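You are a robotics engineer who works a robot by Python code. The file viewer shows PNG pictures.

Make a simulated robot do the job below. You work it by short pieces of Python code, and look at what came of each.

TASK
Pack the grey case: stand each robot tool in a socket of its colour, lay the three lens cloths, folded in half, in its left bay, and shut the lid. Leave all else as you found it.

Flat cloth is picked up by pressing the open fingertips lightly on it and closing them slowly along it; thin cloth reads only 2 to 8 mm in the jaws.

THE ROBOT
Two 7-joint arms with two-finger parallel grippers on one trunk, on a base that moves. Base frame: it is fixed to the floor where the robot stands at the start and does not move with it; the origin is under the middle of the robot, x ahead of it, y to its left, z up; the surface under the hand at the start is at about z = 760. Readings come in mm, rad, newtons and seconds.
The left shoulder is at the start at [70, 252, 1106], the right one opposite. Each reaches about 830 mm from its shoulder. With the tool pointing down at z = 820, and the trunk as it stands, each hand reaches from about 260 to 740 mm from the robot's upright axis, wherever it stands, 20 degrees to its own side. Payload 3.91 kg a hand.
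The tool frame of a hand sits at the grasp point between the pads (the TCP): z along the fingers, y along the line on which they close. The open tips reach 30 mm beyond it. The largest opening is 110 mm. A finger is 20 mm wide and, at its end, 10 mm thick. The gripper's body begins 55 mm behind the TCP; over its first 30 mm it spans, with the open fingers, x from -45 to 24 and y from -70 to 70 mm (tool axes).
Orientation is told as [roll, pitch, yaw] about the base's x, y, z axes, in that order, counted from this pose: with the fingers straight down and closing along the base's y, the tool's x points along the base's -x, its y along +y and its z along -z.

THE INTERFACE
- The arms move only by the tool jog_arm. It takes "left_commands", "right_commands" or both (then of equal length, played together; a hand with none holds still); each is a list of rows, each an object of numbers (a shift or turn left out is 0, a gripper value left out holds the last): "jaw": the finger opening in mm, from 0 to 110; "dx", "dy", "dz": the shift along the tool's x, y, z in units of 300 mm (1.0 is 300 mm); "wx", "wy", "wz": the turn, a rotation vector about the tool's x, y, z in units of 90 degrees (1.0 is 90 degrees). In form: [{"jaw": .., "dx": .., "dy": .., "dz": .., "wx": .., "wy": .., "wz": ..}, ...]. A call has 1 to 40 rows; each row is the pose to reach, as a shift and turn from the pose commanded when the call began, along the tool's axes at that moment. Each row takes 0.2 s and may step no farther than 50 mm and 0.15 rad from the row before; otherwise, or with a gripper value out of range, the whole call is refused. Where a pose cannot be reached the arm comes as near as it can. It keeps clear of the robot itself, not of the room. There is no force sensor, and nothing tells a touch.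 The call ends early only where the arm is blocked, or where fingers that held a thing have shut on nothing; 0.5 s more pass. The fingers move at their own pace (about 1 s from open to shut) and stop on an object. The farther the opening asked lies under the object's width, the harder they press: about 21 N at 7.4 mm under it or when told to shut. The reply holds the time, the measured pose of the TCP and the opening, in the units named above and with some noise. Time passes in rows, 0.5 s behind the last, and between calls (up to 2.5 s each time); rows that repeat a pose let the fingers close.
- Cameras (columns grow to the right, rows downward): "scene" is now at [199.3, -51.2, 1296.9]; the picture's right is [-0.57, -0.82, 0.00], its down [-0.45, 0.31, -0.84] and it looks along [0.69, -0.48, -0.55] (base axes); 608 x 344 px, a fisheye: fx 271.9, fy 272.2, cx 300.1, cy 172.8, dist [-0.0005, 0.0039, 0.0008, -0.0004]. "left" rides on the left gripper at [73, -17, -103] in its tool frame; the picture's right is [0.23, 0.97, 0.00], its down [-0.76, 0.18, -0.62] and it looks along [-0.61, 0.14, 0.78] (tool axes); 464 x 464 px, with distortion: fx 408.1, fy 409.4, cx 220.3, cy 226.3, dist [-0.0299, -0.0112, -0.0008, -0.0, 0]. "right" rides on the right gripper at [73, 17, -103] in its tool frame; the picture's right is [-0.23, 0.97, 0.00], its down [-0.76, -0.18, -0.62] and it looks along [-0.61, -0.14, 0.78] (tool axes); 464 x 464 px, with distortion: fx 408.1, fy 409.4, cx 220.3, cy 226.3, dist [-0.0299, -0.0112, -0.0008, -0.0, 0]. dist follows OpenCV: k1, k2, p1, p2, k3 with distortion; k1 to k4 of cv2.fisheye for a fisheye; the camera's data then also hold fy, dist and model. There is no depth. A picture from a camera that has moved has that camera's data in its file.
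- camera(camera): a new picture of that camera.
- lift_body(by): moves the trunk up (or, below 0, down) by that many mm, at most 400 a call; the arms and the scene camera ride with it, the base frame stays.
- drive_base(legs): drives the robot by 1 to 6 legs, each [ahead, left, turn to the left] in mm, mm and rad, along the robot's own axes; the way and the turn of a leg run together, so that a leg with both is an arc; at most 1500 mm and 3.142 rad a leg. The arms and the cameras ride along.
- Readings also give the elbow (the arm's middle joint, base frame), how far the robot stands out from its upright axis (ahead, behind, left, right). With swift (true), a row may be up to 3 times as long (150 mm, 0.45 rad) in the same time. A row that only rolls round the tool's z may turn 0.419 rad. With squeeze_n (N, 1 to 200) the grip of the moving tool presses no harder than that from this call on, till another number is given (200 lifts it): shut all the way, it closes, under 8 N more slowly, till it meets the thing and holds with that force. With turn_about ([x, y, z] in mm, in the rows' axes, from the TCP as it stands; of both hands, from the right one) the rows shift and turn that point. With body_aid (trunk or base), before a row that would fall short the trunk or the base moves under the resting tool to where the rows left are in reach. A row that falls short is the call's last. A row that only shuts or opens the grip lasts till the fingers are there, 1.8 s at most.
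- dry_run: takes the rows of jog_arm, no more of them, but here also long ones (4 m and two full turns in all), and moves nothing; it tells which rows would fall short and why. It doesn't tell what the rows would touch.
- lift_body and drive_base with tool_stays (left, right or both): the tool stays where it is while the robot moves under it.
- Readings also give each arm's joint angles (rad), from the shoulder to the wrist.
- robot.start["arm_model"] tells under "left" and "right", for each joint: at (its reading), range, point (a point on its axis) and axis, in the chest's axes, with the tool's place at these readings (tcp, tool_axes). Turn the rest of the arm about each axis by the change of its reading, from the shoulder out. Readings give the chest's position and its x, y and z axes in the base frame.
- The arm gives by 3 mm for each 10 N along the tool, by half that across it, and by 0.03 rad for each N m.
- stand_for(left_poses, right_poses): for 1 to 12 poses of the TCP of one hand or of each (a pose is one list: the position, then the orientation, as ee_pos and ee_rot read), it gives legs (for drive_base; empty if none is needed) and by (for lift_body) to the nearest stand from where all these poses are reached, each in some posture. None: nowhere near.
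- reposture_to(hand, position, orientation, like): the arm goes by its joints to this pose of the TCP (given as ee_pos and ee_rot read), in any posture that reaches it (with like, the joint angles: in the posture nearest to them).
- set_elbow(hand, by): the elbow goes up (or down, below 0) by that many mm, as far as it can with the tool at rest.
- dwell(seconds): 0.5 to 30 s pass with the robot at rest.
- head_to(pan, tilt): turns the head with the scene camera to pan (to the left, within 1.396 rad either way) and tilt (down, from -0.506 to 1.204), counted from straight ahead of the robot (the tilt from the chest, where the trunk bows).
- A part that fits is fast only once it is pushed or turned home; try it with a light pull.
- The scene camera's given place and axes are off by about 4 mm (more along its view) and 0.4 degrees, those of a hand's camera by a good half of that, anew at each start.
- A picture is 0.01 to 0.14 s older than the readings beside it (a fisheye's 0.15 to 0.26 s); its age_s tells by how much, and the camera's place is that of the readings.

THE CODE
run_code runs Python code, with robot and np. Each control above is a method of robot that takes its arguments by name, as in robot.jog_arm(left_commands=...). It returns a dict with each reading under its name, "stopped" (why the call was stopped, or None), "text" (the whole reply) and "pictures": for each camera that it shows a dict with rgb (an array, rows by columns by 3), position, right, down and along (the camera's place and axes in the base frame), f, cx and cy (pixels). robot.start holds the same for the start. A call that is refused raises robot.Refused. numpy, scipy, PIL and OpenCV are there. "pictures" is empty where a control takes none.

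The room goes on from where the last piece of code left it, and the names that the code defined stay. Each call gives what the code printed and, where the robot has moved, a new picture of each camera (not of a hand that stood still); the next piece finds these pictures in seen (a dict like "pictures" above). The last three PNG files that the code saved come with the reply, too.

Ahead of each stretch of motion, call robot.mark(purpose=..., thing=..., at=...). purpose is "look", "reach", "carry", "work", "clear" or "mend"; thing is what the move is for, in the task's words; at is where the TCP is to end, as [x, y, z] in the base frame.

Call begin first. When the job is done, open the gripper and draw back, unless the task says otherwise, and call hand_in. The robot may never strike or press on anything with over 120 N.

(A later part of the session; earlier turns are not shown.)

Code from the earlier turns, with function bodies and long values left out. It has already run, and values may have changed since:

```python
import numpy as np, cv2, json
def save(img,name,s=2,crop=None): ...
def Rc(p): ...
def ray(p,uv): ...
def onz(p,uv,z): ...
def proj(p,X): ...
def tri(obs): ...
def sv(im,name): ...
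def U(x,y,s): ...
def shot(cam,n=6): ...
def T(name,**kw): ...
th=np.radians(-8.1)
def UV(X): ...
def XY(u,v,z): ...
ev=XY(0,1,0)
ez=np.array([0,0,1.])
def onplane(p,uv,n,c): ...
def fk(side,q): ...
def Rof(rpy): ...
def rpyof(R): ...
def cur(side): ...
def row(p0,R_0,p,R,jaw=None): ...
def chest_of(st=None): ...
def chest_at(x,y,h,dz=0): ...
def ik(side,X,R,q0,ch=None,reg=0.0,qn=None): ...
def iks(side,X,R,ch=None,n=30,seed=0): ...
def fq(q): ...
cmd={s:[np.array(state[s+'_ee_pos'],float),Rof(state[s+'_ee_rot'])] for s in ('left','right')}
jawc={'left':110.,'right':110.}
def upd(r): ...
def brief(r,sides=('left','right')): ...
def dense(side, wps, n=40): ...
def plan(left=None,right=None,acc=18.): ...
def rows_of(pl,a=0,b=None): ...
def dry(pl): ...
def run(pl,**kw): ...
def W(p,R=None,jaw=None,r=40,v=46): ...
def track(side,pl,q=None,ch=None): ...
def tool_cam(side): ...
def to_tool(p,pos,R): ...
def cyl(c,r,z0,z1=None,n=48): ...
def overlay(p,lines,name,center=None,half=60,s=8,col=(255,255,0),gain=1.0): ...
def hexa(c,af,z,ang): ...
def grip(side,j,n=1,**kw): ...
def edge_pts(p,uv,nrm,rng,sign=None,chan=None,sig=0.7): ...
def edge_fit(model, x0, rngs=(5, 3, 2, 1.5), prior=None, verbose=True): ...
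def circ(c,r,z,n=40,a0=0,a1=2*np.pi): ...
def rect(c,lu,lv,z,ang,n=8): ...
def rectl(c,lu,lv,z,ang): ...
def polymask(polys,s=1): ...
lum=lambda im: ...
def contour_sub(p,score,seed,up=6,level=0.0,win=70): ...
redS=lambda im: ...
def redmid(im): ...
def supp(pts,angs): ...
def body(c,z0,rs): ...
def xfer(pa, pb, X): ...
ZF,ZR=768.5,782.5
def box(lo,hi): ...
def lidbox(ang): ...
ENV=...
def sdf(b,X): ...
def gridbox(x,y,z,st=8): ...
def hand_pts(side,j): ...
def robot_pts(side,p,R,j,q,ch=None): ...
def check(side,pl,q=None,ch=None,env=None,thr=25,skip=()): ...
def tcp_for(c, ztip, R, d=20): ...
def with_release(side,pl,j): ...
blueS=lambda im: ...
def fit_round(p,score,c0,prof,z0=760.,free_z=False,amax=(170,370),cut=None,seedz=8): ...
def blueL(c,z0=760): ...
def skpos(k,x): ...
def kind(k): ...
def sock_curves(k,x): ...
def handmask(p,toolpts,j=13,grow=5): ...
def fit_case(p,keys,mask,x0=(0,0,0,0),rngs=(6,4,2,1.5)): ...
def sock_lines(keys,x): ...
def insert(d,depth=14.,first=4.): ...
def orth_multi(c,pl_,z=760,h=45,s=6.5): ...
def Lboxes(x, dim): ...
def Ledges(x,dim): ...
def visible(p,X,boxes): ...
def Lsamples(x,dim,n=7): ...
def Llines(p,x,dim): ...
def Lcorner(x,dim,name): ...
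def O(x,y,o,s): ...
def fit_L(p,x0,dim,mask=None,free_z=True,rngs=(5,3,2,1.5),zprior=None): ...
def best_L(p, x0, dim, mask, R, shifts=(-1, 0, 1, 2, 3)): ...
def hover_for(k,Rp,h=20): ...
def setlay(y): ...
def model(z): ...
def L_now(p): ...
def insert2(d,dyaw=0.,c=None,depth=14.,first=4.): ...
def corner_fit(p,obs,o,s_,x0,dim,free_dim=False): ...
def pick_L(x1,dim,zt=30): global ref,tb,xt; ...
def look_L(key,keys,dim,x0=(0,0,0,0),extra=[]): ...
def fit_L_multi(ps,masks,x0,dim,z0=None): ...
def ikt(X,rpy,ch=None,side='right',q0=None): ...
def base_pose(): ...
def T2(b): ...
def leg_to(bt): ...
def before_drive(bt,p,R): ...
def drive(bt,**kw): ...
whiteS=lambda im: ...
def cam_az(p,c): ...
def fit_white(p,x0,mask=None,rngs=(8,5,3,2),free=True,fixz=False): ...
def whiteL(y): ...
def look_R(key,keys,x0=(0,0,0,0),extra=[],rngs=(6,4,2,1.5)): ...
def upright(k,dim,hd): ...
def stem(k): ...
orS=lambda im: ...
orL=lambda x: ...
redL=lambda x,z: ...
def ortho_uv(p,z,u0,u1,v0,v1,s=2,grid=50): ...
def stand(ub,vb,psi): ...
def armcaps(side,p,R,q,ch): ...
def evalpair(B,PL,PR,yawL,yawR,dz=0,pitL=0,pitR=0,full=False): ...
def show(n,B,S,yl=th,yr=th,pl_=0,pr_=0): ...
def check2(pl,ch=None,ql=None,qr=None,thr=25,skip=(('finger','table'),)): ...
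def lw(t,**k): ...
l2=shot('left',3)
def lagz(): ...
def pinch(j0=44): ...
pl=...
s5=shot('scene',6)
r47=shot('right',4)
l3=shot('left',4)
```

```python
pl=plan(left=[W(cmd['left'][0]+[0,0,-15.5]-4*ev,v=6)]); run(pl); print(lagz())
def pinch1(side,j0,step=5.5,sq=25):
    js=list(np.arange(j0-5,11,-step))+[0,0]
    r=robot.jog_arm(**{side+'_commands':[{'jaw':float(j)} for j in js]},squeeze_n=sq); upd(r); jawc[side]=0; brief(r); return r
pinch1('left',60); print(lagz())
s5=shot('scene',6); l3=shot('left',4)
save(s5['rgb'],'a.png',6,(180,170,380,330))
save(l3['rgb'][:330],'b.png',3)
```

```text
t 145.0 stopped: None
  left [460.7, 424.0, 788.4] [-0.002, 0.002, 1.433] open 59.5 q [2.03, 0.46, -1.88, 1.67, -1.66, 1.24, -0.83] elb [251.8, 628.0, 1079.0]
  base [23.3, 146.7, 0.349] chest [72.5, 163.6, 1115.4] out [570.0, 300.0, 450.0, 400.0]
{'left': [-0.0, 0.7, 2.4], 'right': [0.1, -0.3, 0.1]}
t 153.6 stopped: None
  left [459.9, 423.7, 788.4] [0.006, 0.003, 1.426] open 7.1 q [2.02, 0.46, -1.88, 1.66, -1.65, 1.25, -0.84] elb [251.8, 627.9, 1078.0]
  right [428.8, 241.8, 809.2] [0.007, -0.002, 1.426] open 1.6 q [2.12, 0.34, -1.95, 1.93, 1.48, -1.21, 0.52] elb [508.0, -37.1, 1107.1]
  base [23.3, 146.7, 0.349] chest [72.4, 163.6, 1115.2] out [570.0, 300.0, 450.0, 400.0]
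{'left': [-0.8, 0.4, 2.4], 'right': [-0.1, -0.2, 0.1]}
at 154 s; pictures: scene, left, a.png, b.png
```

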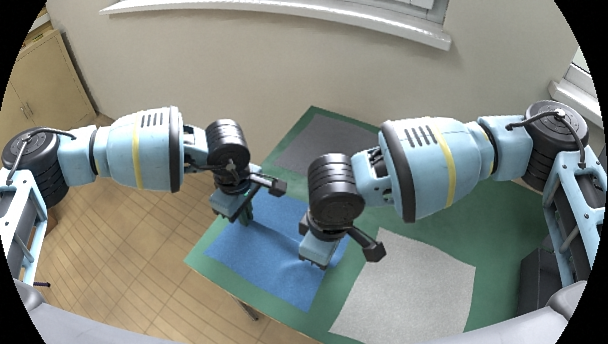

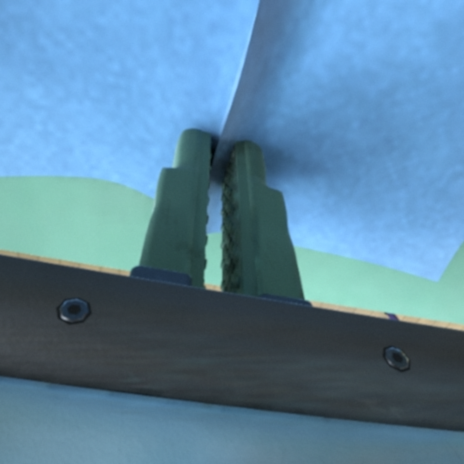

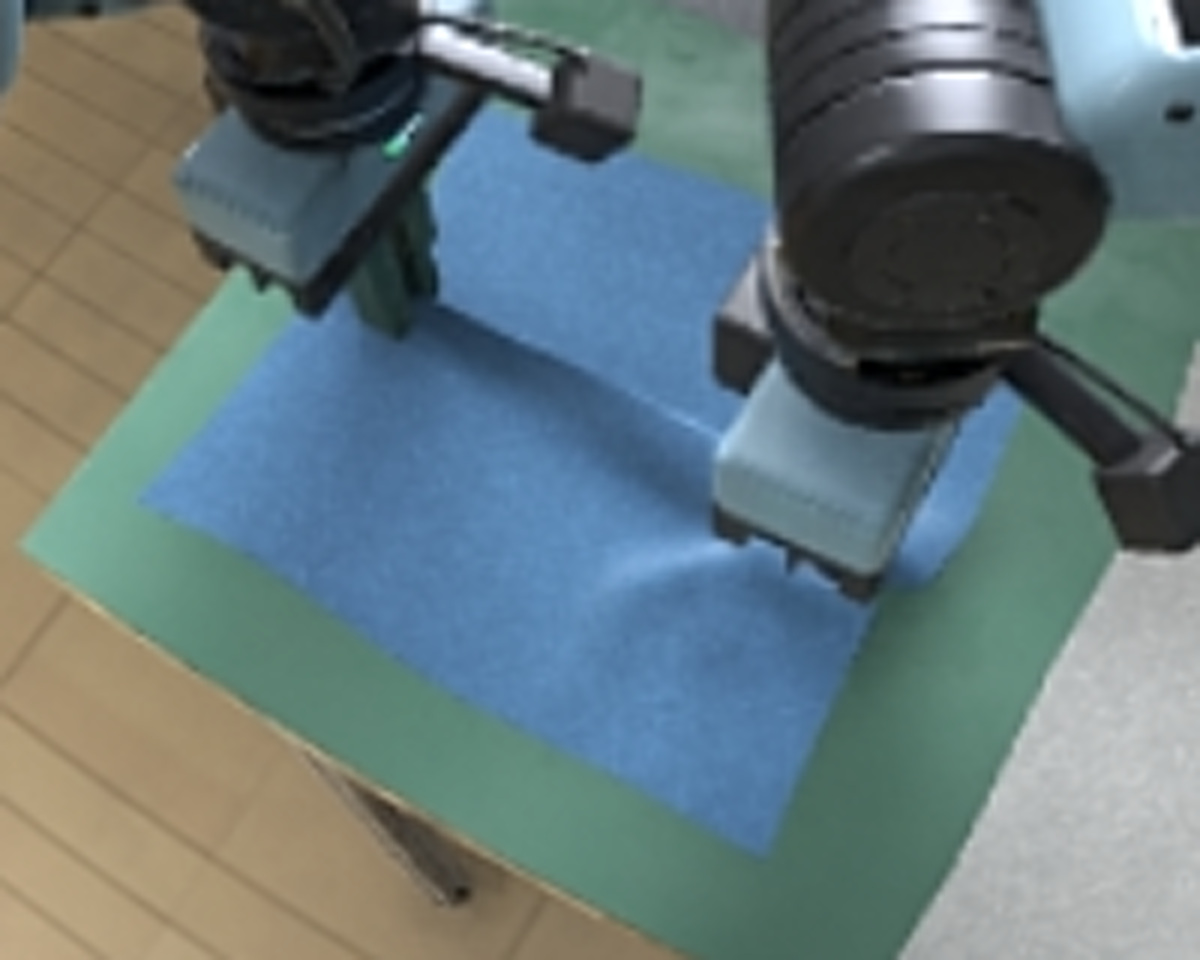

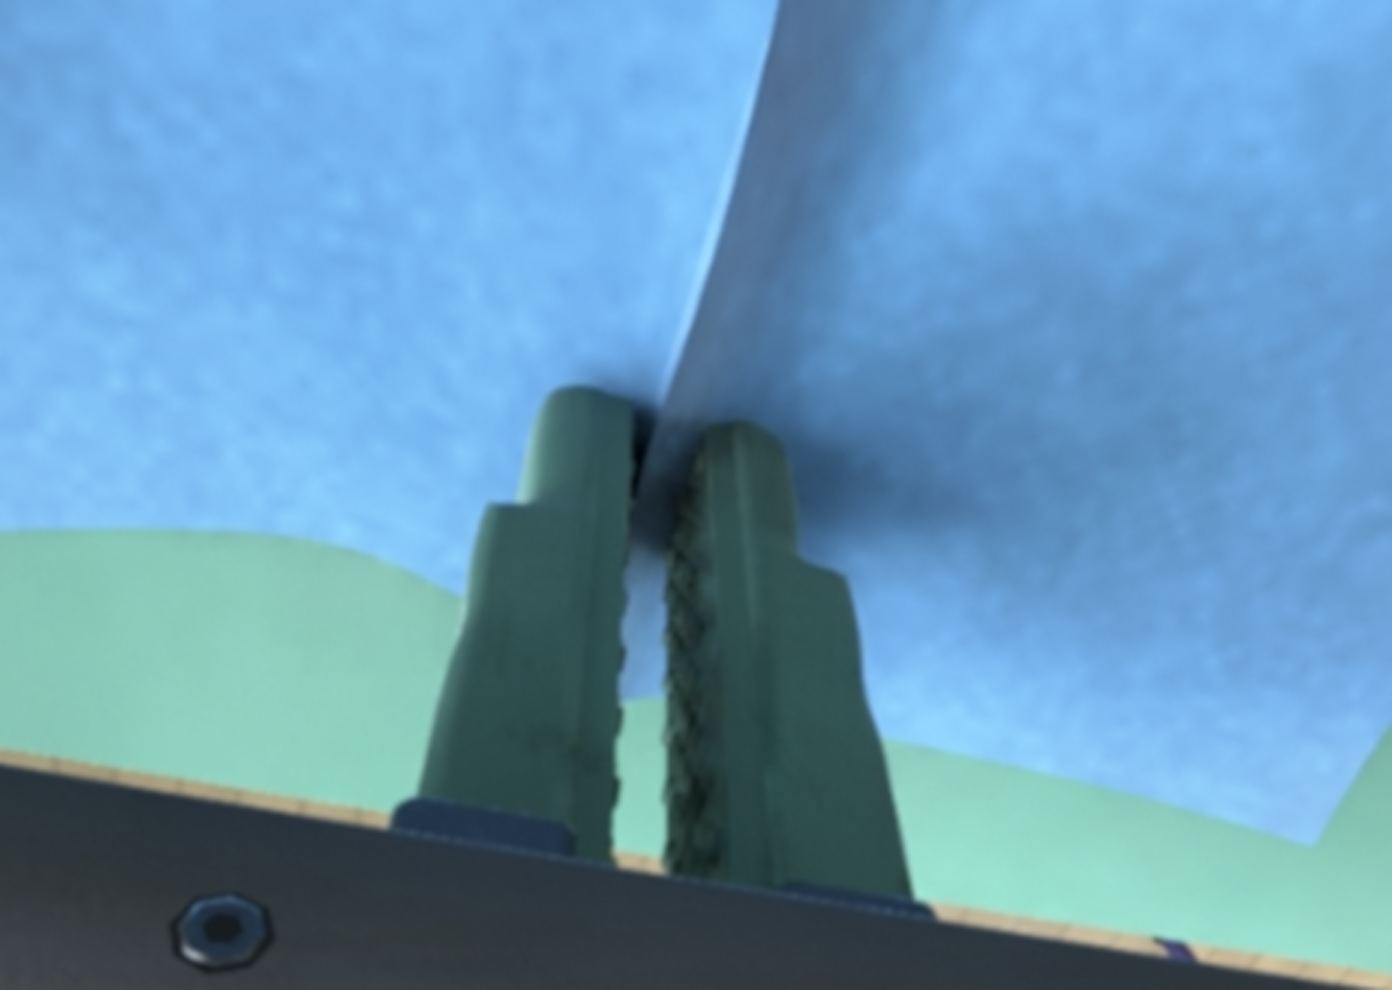

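```python
robot.mark(purpose="carry", thing="blue lens cloth, folded in half", at=XY(336,-300,800).tolist())
pL=cmd['left'][0].copy(); pR=cmd['right'][0].copy()
pl=plan(left=[W([pL[0],pL[1],812],v=12,r=0),W(np.r_[pL[:2],955]+2*ev,v=26)],right=[W([pR[0],pR[1],818],v=12,r=0),W([pR[0],pR[1],960],v=26)])
check2(pl); run(pl)
s6=shot('scene',6); l3=shot('left',4); r47=shot('right',4)
save(s6['rgb'],'a.png',6,(150,150,400,344))
save(np.hstack([l3['rgb'][:330],r47['rgb'][:330]]),'b.png',2)
```

```text
left end q [2.29, 0.51, -1.72, 1.72, -1.4, 1.5, -0.86] elbow [ 238.4  636.2 1163. ] margin 0.51 err 0.0 close: {}
right end q [2.37, 0.39, -1.74, 1.97, 1.79, -1.42, 0.46] elbow [ 497.7  -55.8 1190.9] margin 0.53 err 0.0 close: {}
arm gap (30, 0)
t 155.8 stopped: None
  left [461.3, 425.8, 954.7] [0.005, 0.004, 1.431] open 1.9 q [2.29, 0.51, -1.72, 1.73, -1.4, 1.5, -0.86] elb [238.1, 637.0, 1163.0]
  right [429.3, 241.9, 960.3] [0.004, 0.004, 1.435] open 1.6 q [2.37, 0.39, -1.74, 1.97, 1.8, -1.42, 0.46] elb [497.9, -55.9, 1190.9]
  base [23.3, 146.7, 0.349] chest [73.1, 163.5, 1115.6] out [570.0, 300.0, 460.0, 410.0]
at 156 s; pictures: scene, right, left, a.png, b.png
```

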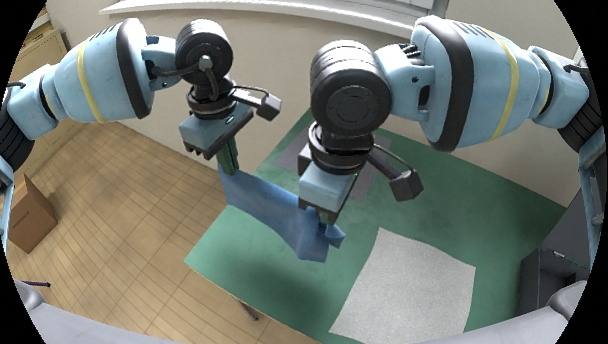

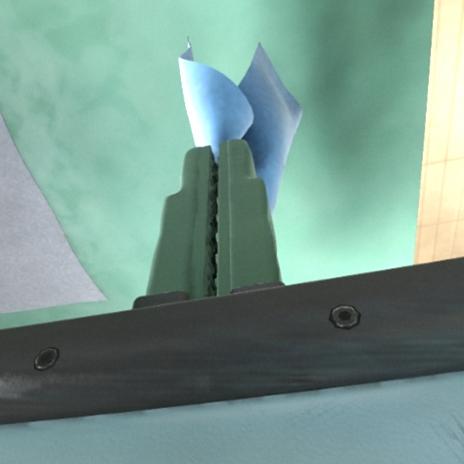

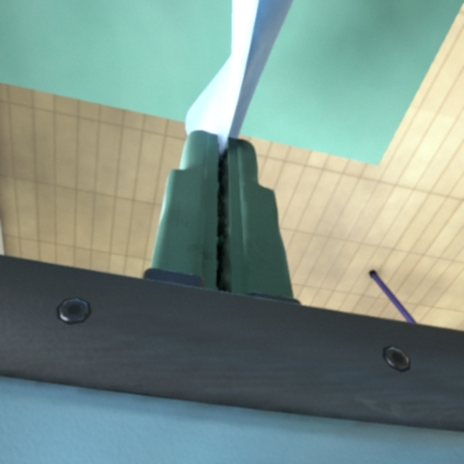

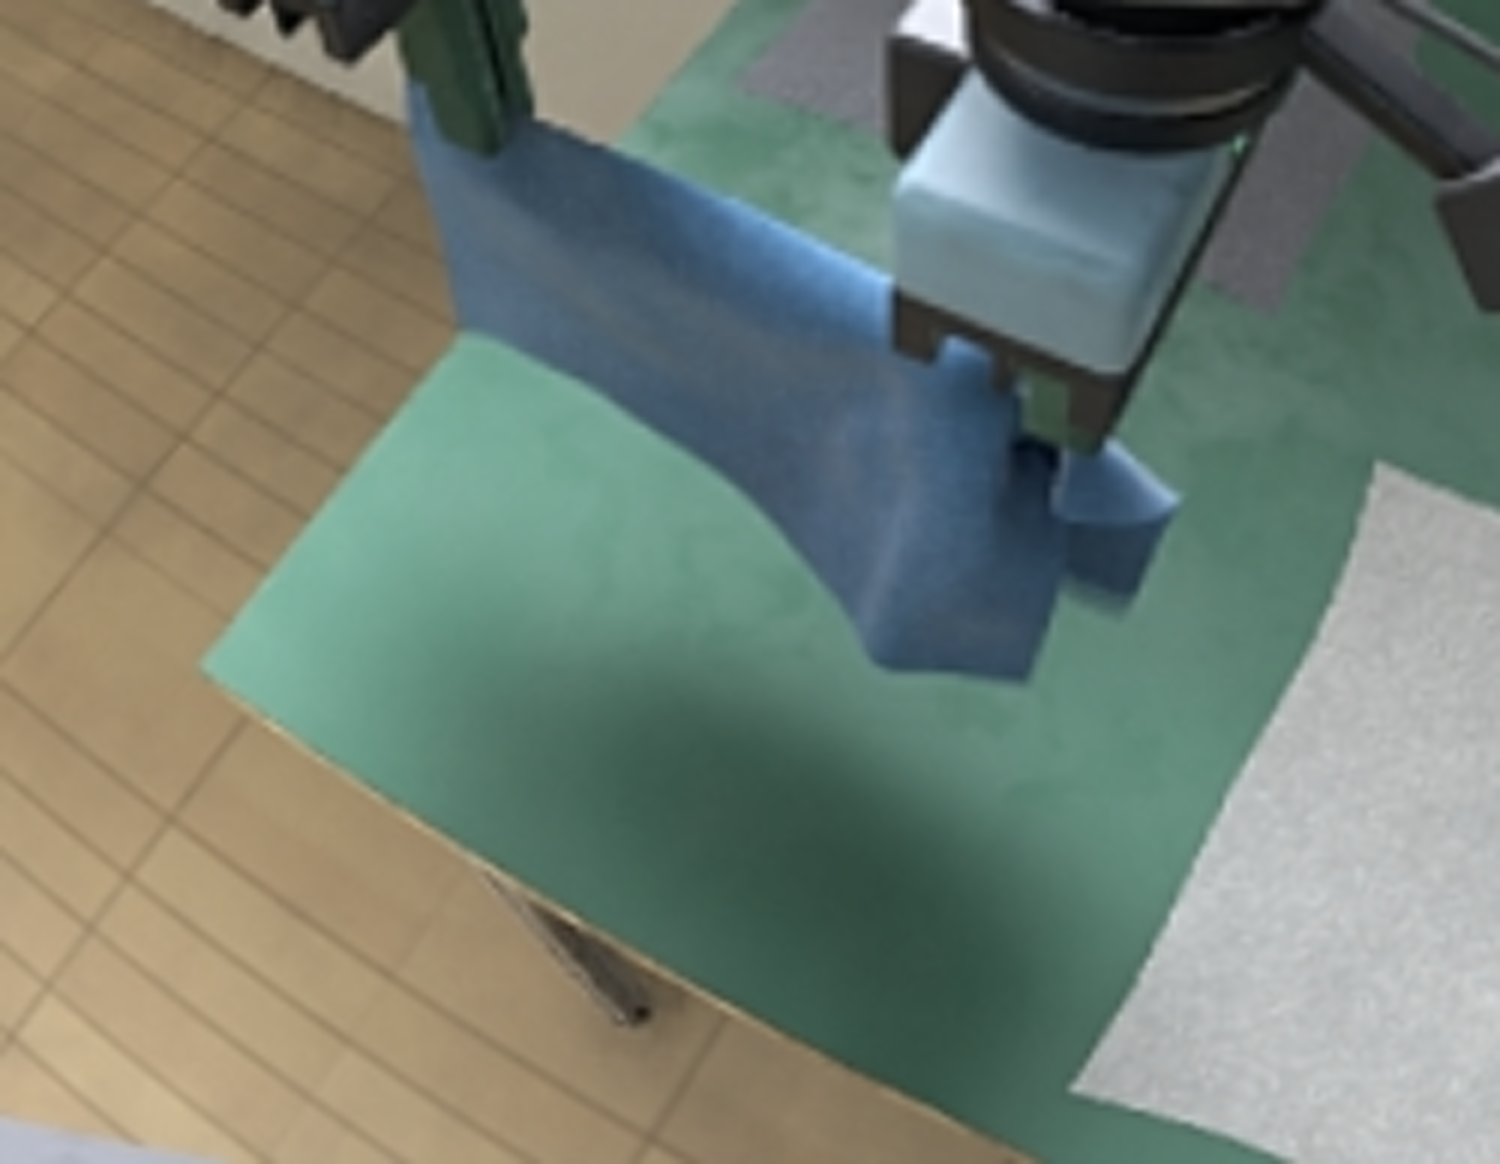

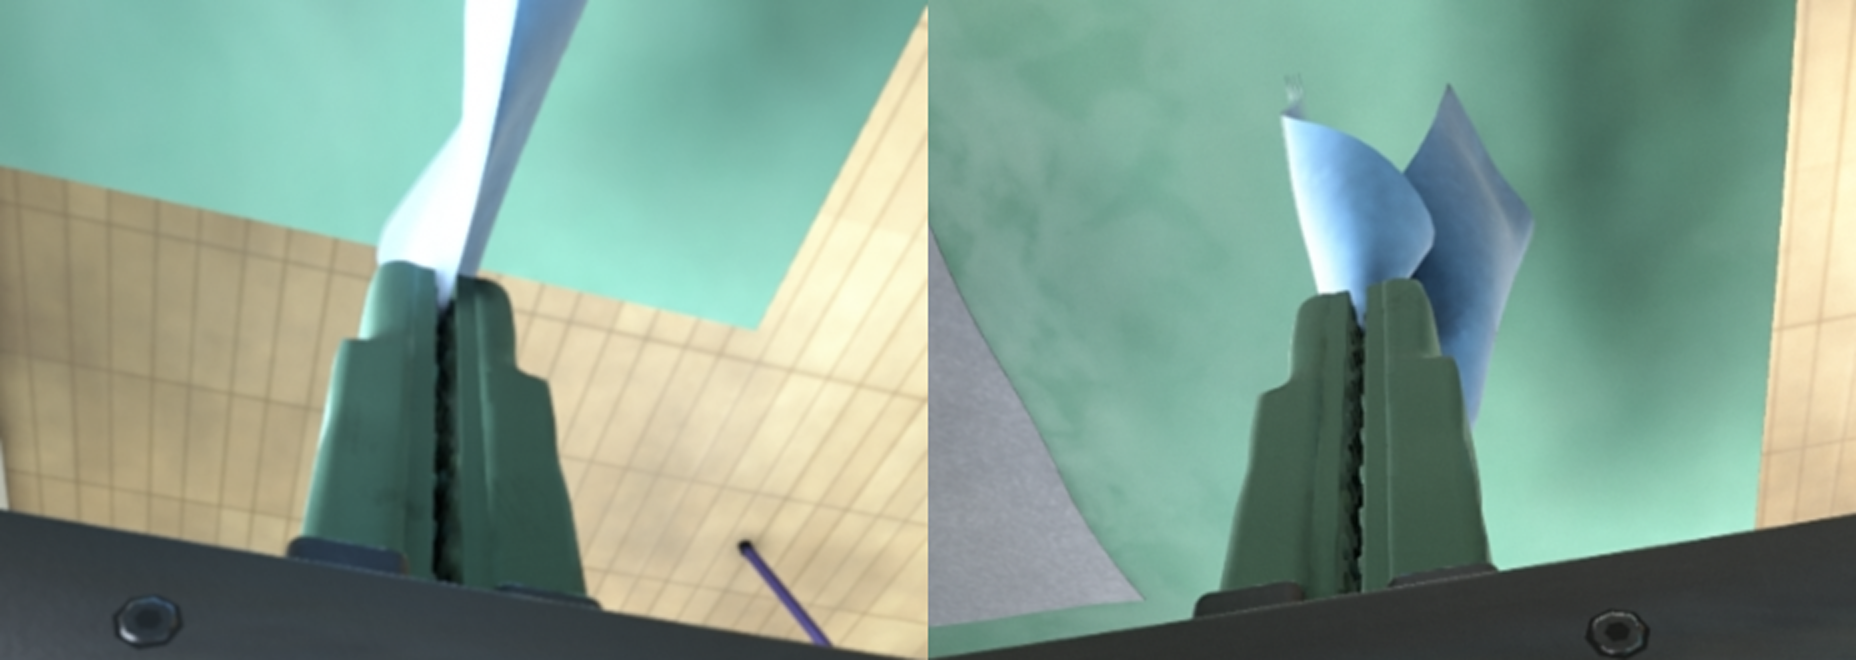

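```python
def side_view(p,A,B,off=0.,s=3,zr=(770,980),ext=70):
    A=np.array(A,float);B=np.array(B,float); e=B-A; e[2]=0; L_=np.linalg.norm(e); e/=L_; n=np.cross(ez,e)
    ts=np.arange(-ext,L_+ext,1/s); zs=np.arange(zr[1],zr[0],-1/s); Z,T_=np.meshgrid(zs,ts,indexing='ij')
    X=np.array([A[0],A[1],0])+n*off+T_[...,None]*e+Z[...,None]*ez
    uv=proj(p,X.reshape(-1,3)).astype(np.float32)
    im=np.ascontiguousarray(cv2.remap(p['rgb'],uv[:,0].reshape(Z.shape),uv[:,1].reshape(Z.shape),cv2.INTER_CUBIC))
    for z in range(zr[0]//20*20+20,zr[1],20):
        r_=int((zr[1]-z)*s); cv2.line(im,(0,r_),(25,r_),(255,255,0),1); cv2.putText(im,str(z),(28,r_+4),0,0.4,(255,255,0),1)
    for t in range(-50,int(L_+ext),50):
        c_=int((t+ext)*s); cv2.line(im,(c_,0),(c_,15),(255,255,0),1); cv2.putText(im,str(t),(c_+2,25),0,0.4,(255,255,0),1)
    return im
sv(side_view(s6,cur('left')[0]+8*ev,cur('right')[0]+8*ev,s=4),'a.png')
r48=shot('right',1); s7=shot('scene',1)
for n,a,b in (('near flap corner',(259.5,42),(150+1028/6,150+682/6)),('near flap bulge',(301,108),(150+878/6,150+665/6)),('fold end',(179,57),(150+1180/6,150+497/6)),('far corner',(188,38),(150+1128/6,150+608/6))):
    s6b=dict(s6); s6b['position']=s6['position']-8*ev
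    X,e=tri([(r48,a),(s6b,b)]); print(n,UV(X),e)
print(UV(cur('right')[0]),UV(cur('left')[0]))
save(r48['rgb'],'b.png',6,(150,20,330,230))
```

```text
near flap corner [363.8 290.6 819.7] [array([ 0.2, -1.7]), array([-0.3, -0.3])]
near flap bulge [345.7 331.1 826.9] [array([ 0.5, -1.8]), array([-0.3, -0.5])]
fold end [398.1 268.5 897.9] [array([ 0.3, -2.6]), array([-0.4, -0.5])]
far corner [401.5 277.  818.8] [array([ 0.8, -7.5]), array([-1.4, -1.6])]
[390.9 300.  960.3] [396.7 486.5 954.7]
at 157 s; pictures: a.png, b.png
```

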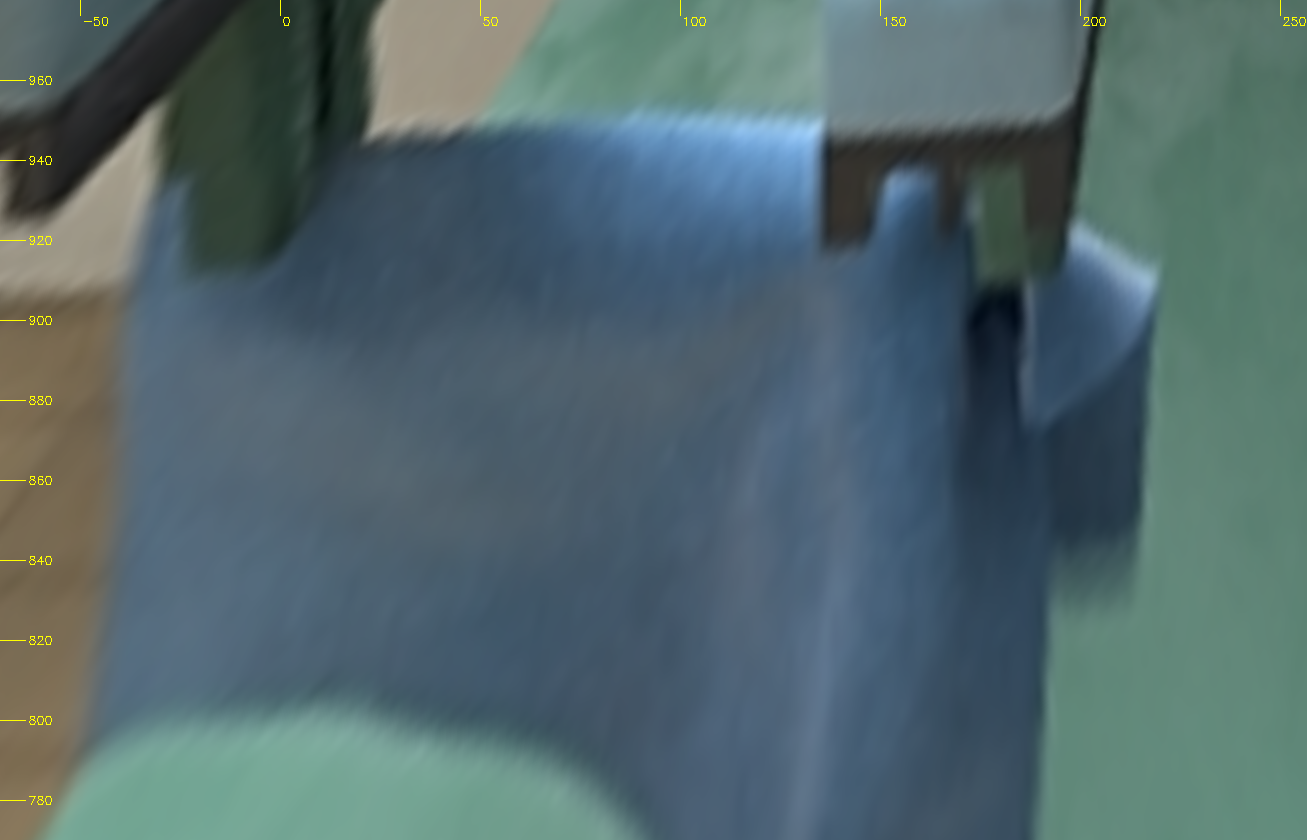

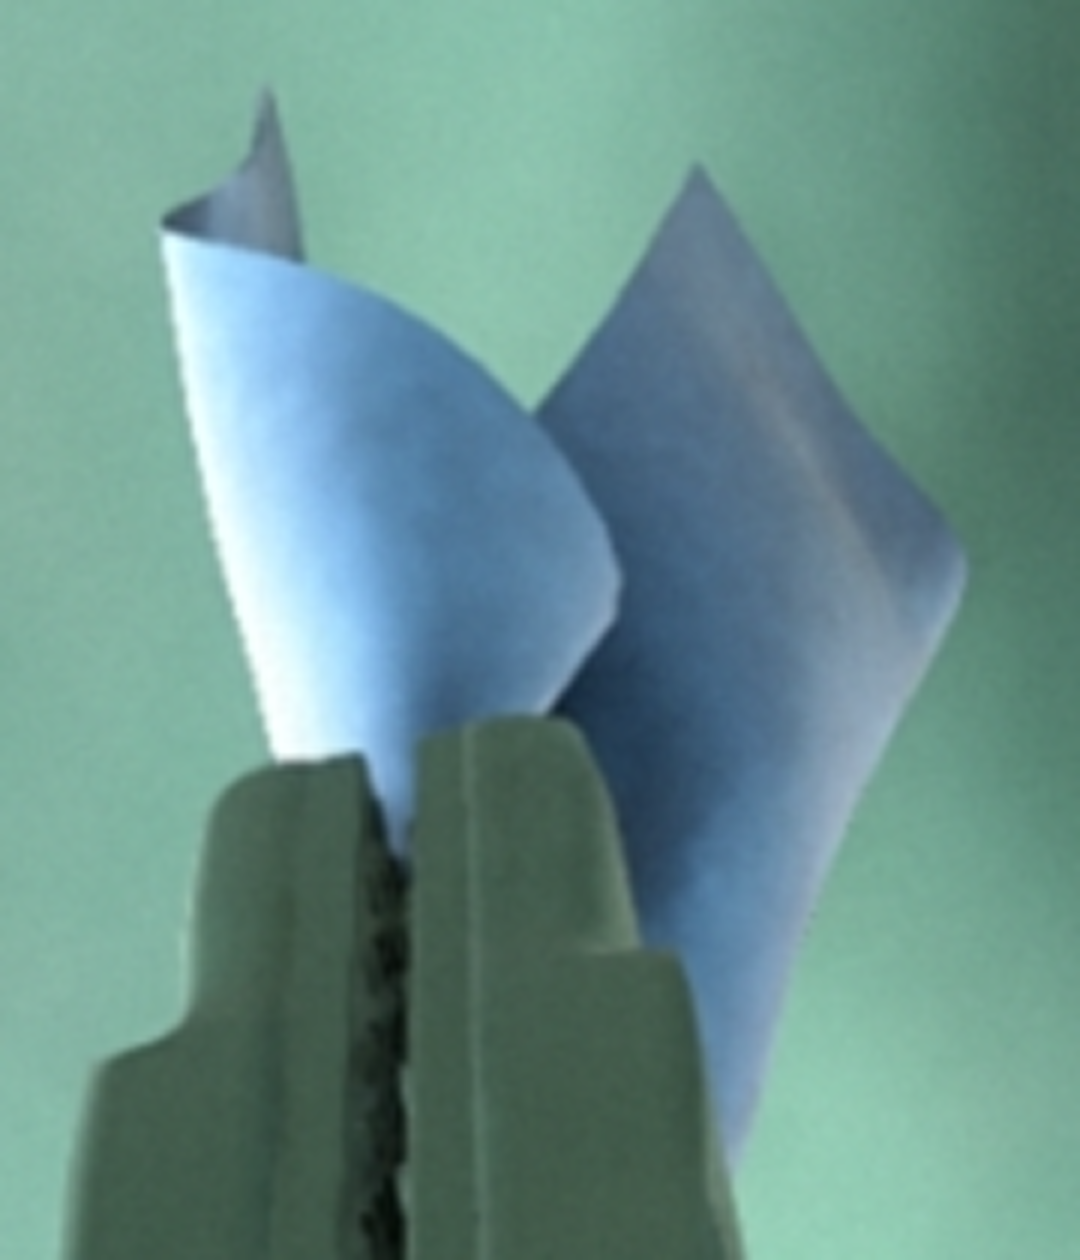

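```python
def pair_way(wps,dzL=-5.5):
    # wps: (centre xyz, yaw, half spacing, dict) ; the left hand is ahead along the yaw direction
    L_,R_=[],[]
    for c,yw,a,k in wps:
        e=np.array([np.cos(yw),np.sin(yw),0]); c=np.array(c,float)
        L_.append(W(c+a*e+[0,0,dzL],(0,0,yw),**k)); R_.append(W(c-a*e,(0,0,yw),**k))
    return dict(left=L_,right=R_)
B3=stand(20,35,-0.66)
cB=XY(431,-170,992); half=0.5*np.linalg.norm((cmd['left'][0]-cmd['right'][0])[:2]); print(half)
cpre,Rpre=before_drive(B3,cB,Rof((0,0,th))); ypre=rpyof(Rpre)[2]
pl=plan(**pair_way([(cpre,ypre,half,dict(v=30))]))
ql,qr=check2(pl)
# clearance along the drive and the laying path
b0=base_pose()
for f in (0.5,0.8,1.0):
    b=b0+(B3-b0)*f; R1,t1=T2(b0); R2,t2=T2(b); ch=chest_at(*b)
    for s_,q_ in (('left',ql),('right',qr)):
        p_,R_,j_=pl[s_][-1]; X,rr=armcaps(s_,R2@R1.T@(p_-t1)+t2,R2@R1.T@R_,q_,ch); print(f,s_,{n:round((sdf(b_,X)-rr).min()) for n,b_ in ENV.items() if (sdf(b_,X)-rr).min()<120})
if dry(pl): run(pl); drive(B3)
s8=shot('scene',4); l4=shot('left',2); r49=shot('right',2)
save(s8['rgb'],'a.png',3)
```

```text
92.63347448933179
left end q [2.32, 0.58, -1.68, 1.69, -1.38, 1.57, -1.38] elbow [ 220.5  652.  1170.7] margin 0.44 err 0.0 close: {}
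right end q [2.45, 0.15, -1.69, 1.88, 1.91, -1.4, 1.02] elbow [ 475.5   21.2 1223.5] margin 0.51 err 0.0 close: {}
arm gap (29, 1)
0.5 left {}
0.5 right {}
0.8 left {'lid': 82}
0.8 right {}
1.0 left {'lid': 69}
1.0 right {}
6 rows; dry: every row is in reach
t 159.0 stopped: None
  left [463.4, 463.8, 985.7] [0.007, 0.003, 1.012] open 1.9 q [2.31, 0.58, -1.66, 1.69, -1.38, 1.58, -1.38] elb [221.0, 652.0, 1167.0]
  right [365.0, 305.9, 991.8] [0.004, 0.003, 1.012] open 1.6 q [2.46, 0.15, -1.69, 1.88, 1.91, -1.4, 1.02] elb [475.8, 21.1, 1222.0]
  base [23.3, 146.7, 0.349] chest [73.2, 163.6, 1114.5] out [580.0, 300.0, 480.0, 330.0]
leg [28.71, -118.02, -1.15]
t 162.2 stopped: None
  left [502.6, -229.7, 986.2] [0.0, -0.002, -0.122] open 1.9 q [2.31, 0.58, -1.66, 1.7, -1.38, 1.58, -1.38] elb [569.0, 71.2, 1168.2]
  right [317.7, -208.5, 991.9] [0.003, 0.003, -0.115] open 1.6 q [2.46, 0.15, -1.69, 1.88, 1.91, -1.4, 1.02] elb [107.0, -431.1, 1222.0]
  base [28.7, 31.5, -0.782] chest [64.2, -5.1, 1114.4] out [570.0, 300.0, 480.0, 330.0]
   left cmd-meas [ 1.  -3.6  0.3] [0.0, 0.002, 0.0]
   right cmd-meas [ 2.1 -2.2  0.1] [-0.003, -0.003, -0.007]
at 162 s; pictures: scene, right, left, a.png
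```

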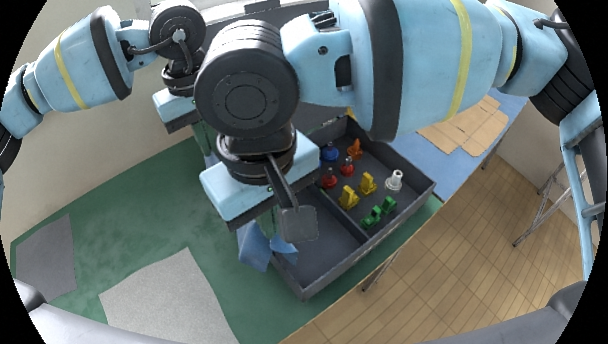

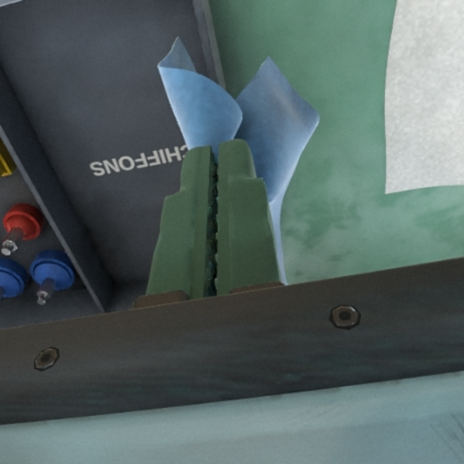

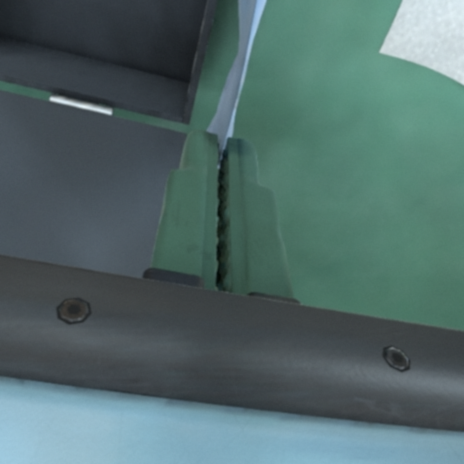

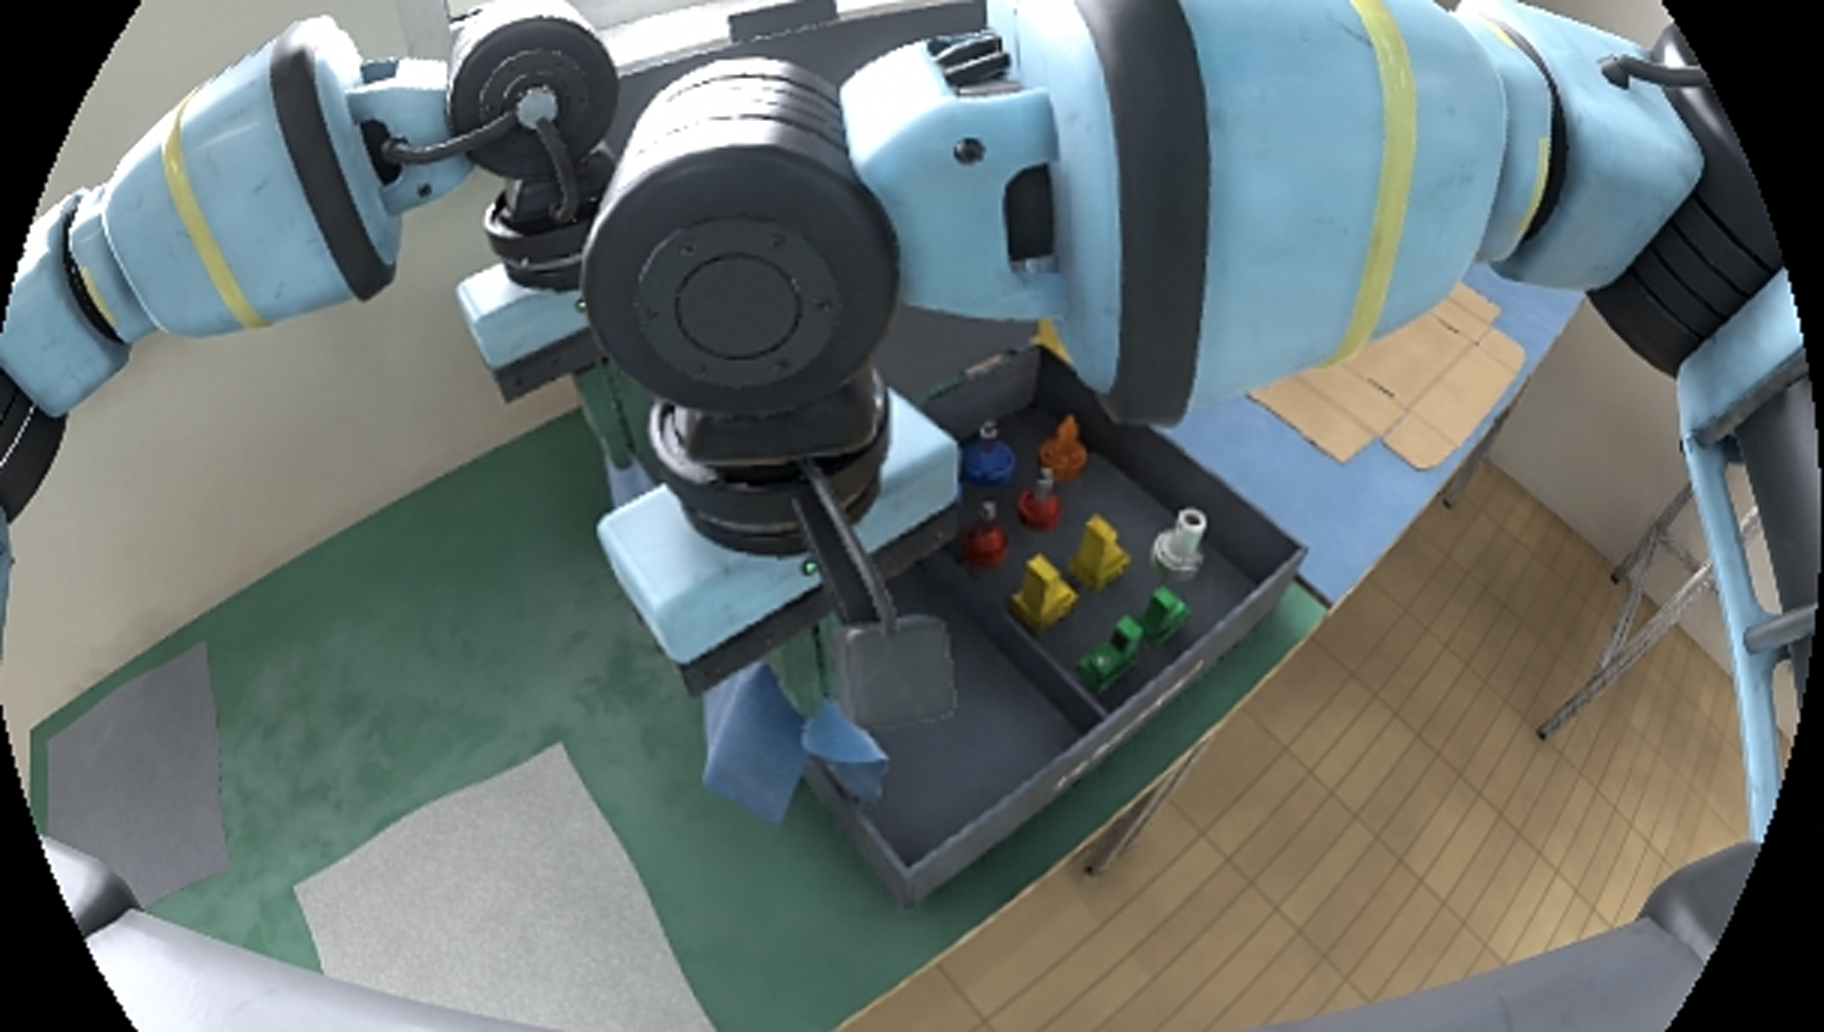

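```python
def uvl(*pts): return np.vstack([np.linspace(XY(*a),XY(*b),20) for a,b in zip(pts[:-1],pts[1:])])
def case_lines(o=(0,0,0)):
    Ls=[uvl((285.5,-171,834),(576.5,-171,834),(576.5,-542.5,834),(285.5,-542.5,834),(285.5,-171,834)),
        uvl((281,-166.5,834),(581,-166.5,834),(581,-547,834),(281,-547,834),(281,-166.5,834)),
        uvl((285.5,-171,ZF),(576.5,-171,ZF),(576.5,-335,ZF),(285.5,-335,ZF),(285.5,-171,ZF)),
        uvl((285.5,-335,808),(576.5,-335,808),(576.5,-335,ZF)),uvl((576.5,-171,ZF),(576.5,-171,834))]
    return [l+XY(*o) for l in Ls]
l4=shot('left',4); r49=shot('right',4)
a=overlay(l4,case_lines(),None,(150,120),130,3.4,gain=1.5); b=overlay(r49,case_lines()+sock_lines(['redL','blueL','blueR'],np.zeros(4)),None,(160,160),160,2.7625,gain=1.5)
sv(np.hstack([a[:884],b[:884]]),'a.png')
print(UV(cur('left')[0]),UV(cur('right')[0]))
```

```text
[ 530.  -156.6  986.2] [ 343.9 -161.7  991.9]
at 165 s; pictures: a.png
```

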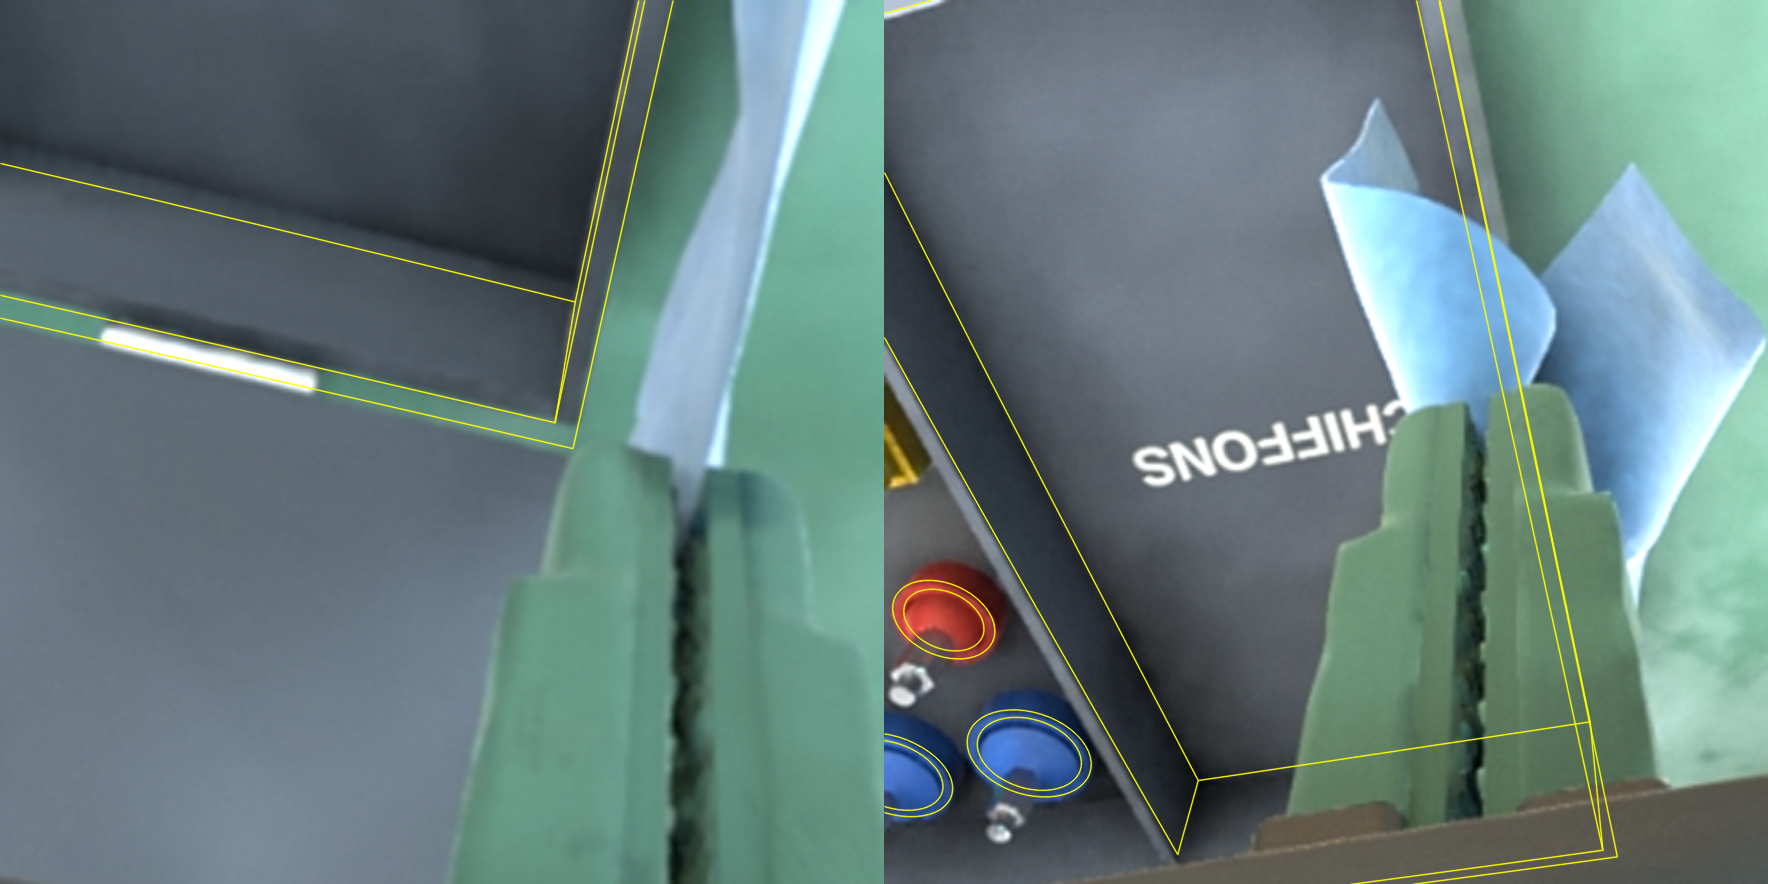

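```python
UC=431.; HZ=ZF+30
def bayw(v,h,**k): return (XY(UC,v,HZ+h),th,half,k)
cmd['left']=list(cur('left')); cmd['right']=list(cur('right'))
pl=plan(**pair_way([bayw(-226,190,r=25,v=22),bayw(-184,120,v=18)]))
check2(pl)
if dry(pl): run(pl)
def views(names=('scene','left','right'),n=2):
    o={k:shot(k,n) for k in names}
    save(np.clip(np.hstack([o['left']['rgb'][:330],o['right']['rgb'][:330]])*1.25,0,255).astype(np.uint8),'b.png',2)
    c=proj(o['scene'],XY(431,-250,800)).astype(int)
    save(np.clip(o['scene']['rgb']*1.3,0,255).astype(np.uint8),'a.png',6,(c[0]-100,max(0,c[1]-90),c[0]+100,min(344,c[1]+90)))
    return o
o=views()
```

```text
Traceback (most recent call last):
  File "code85", line 5, in <module>
    pl=plan(**pair_way([bayw(-226,190,r=25,v=22),bayw(-184,120,v=18)]))
                        ~~~~^^^^^^^^^^^^^^^^^^^^
TypeError: bayw() got multiple values for argument 'v'
at 165 s; pictures: none, as the robot has not moved
```

```python
import inspect
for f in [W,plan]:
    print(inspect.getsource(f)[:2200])
def views(tag=''):
    global PS,PL,PR
    PS=shot('scene',4); PL=shot('left',2); PR=shot('right',2)
    save(PS['rgb'],'s.png',2)
    sv(np.hstack([cv2.resize(PL['rgb'],None,fx=1.5,fy=1.5),cv2.resize(PR['rgb'],None,fx=1.5,fy=1.5)]),'b.png')
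    overlay(PS,[],'a.png',center=XY(431,-230,830),half=110,s=4)
views()
print(UV(cur('left')[0]),UV(cur('right')[0]))
```

```text
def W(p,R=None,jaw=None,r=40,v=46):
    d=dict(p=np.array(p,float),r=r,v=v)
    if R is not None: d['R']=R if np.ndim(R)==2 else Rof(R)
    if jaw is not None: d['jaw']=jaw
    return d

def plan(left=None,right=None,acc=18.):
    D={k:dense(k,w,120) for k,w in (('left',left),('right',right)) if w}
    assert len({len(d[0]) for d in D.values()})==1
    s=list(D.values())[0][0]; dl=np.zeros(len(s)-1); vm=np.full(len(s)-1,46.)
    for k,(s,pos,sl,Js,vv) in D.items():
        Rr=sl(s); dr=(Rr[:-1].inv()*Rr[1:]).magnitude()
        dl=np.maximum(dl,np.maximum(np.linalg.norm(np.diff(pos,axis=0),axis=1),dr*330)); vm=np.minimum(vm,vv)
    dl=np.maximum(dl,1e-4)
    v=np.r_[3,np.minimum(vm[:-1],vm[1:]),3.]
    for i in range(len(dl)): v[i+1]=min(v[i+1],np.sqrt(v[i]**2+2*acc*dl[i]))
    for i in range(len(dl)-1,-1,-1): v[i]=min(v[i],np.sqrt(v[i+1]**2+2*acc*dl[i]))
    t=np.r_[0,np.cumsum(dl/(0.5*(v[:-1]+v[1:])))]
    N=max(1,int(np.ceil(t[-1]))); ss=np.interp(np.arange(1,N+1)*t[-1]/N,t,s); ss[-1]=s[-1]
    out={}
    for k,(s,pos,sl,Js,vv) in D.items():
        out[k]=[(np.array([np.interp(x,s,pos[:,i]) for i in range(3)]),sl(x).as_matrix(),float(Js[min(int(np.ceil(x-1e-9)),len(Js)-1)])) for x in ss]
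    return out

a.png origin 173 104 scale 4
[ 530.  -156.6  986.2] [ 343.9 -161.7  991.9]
at 165 s; pictures: s.png, b.png, a.png
```

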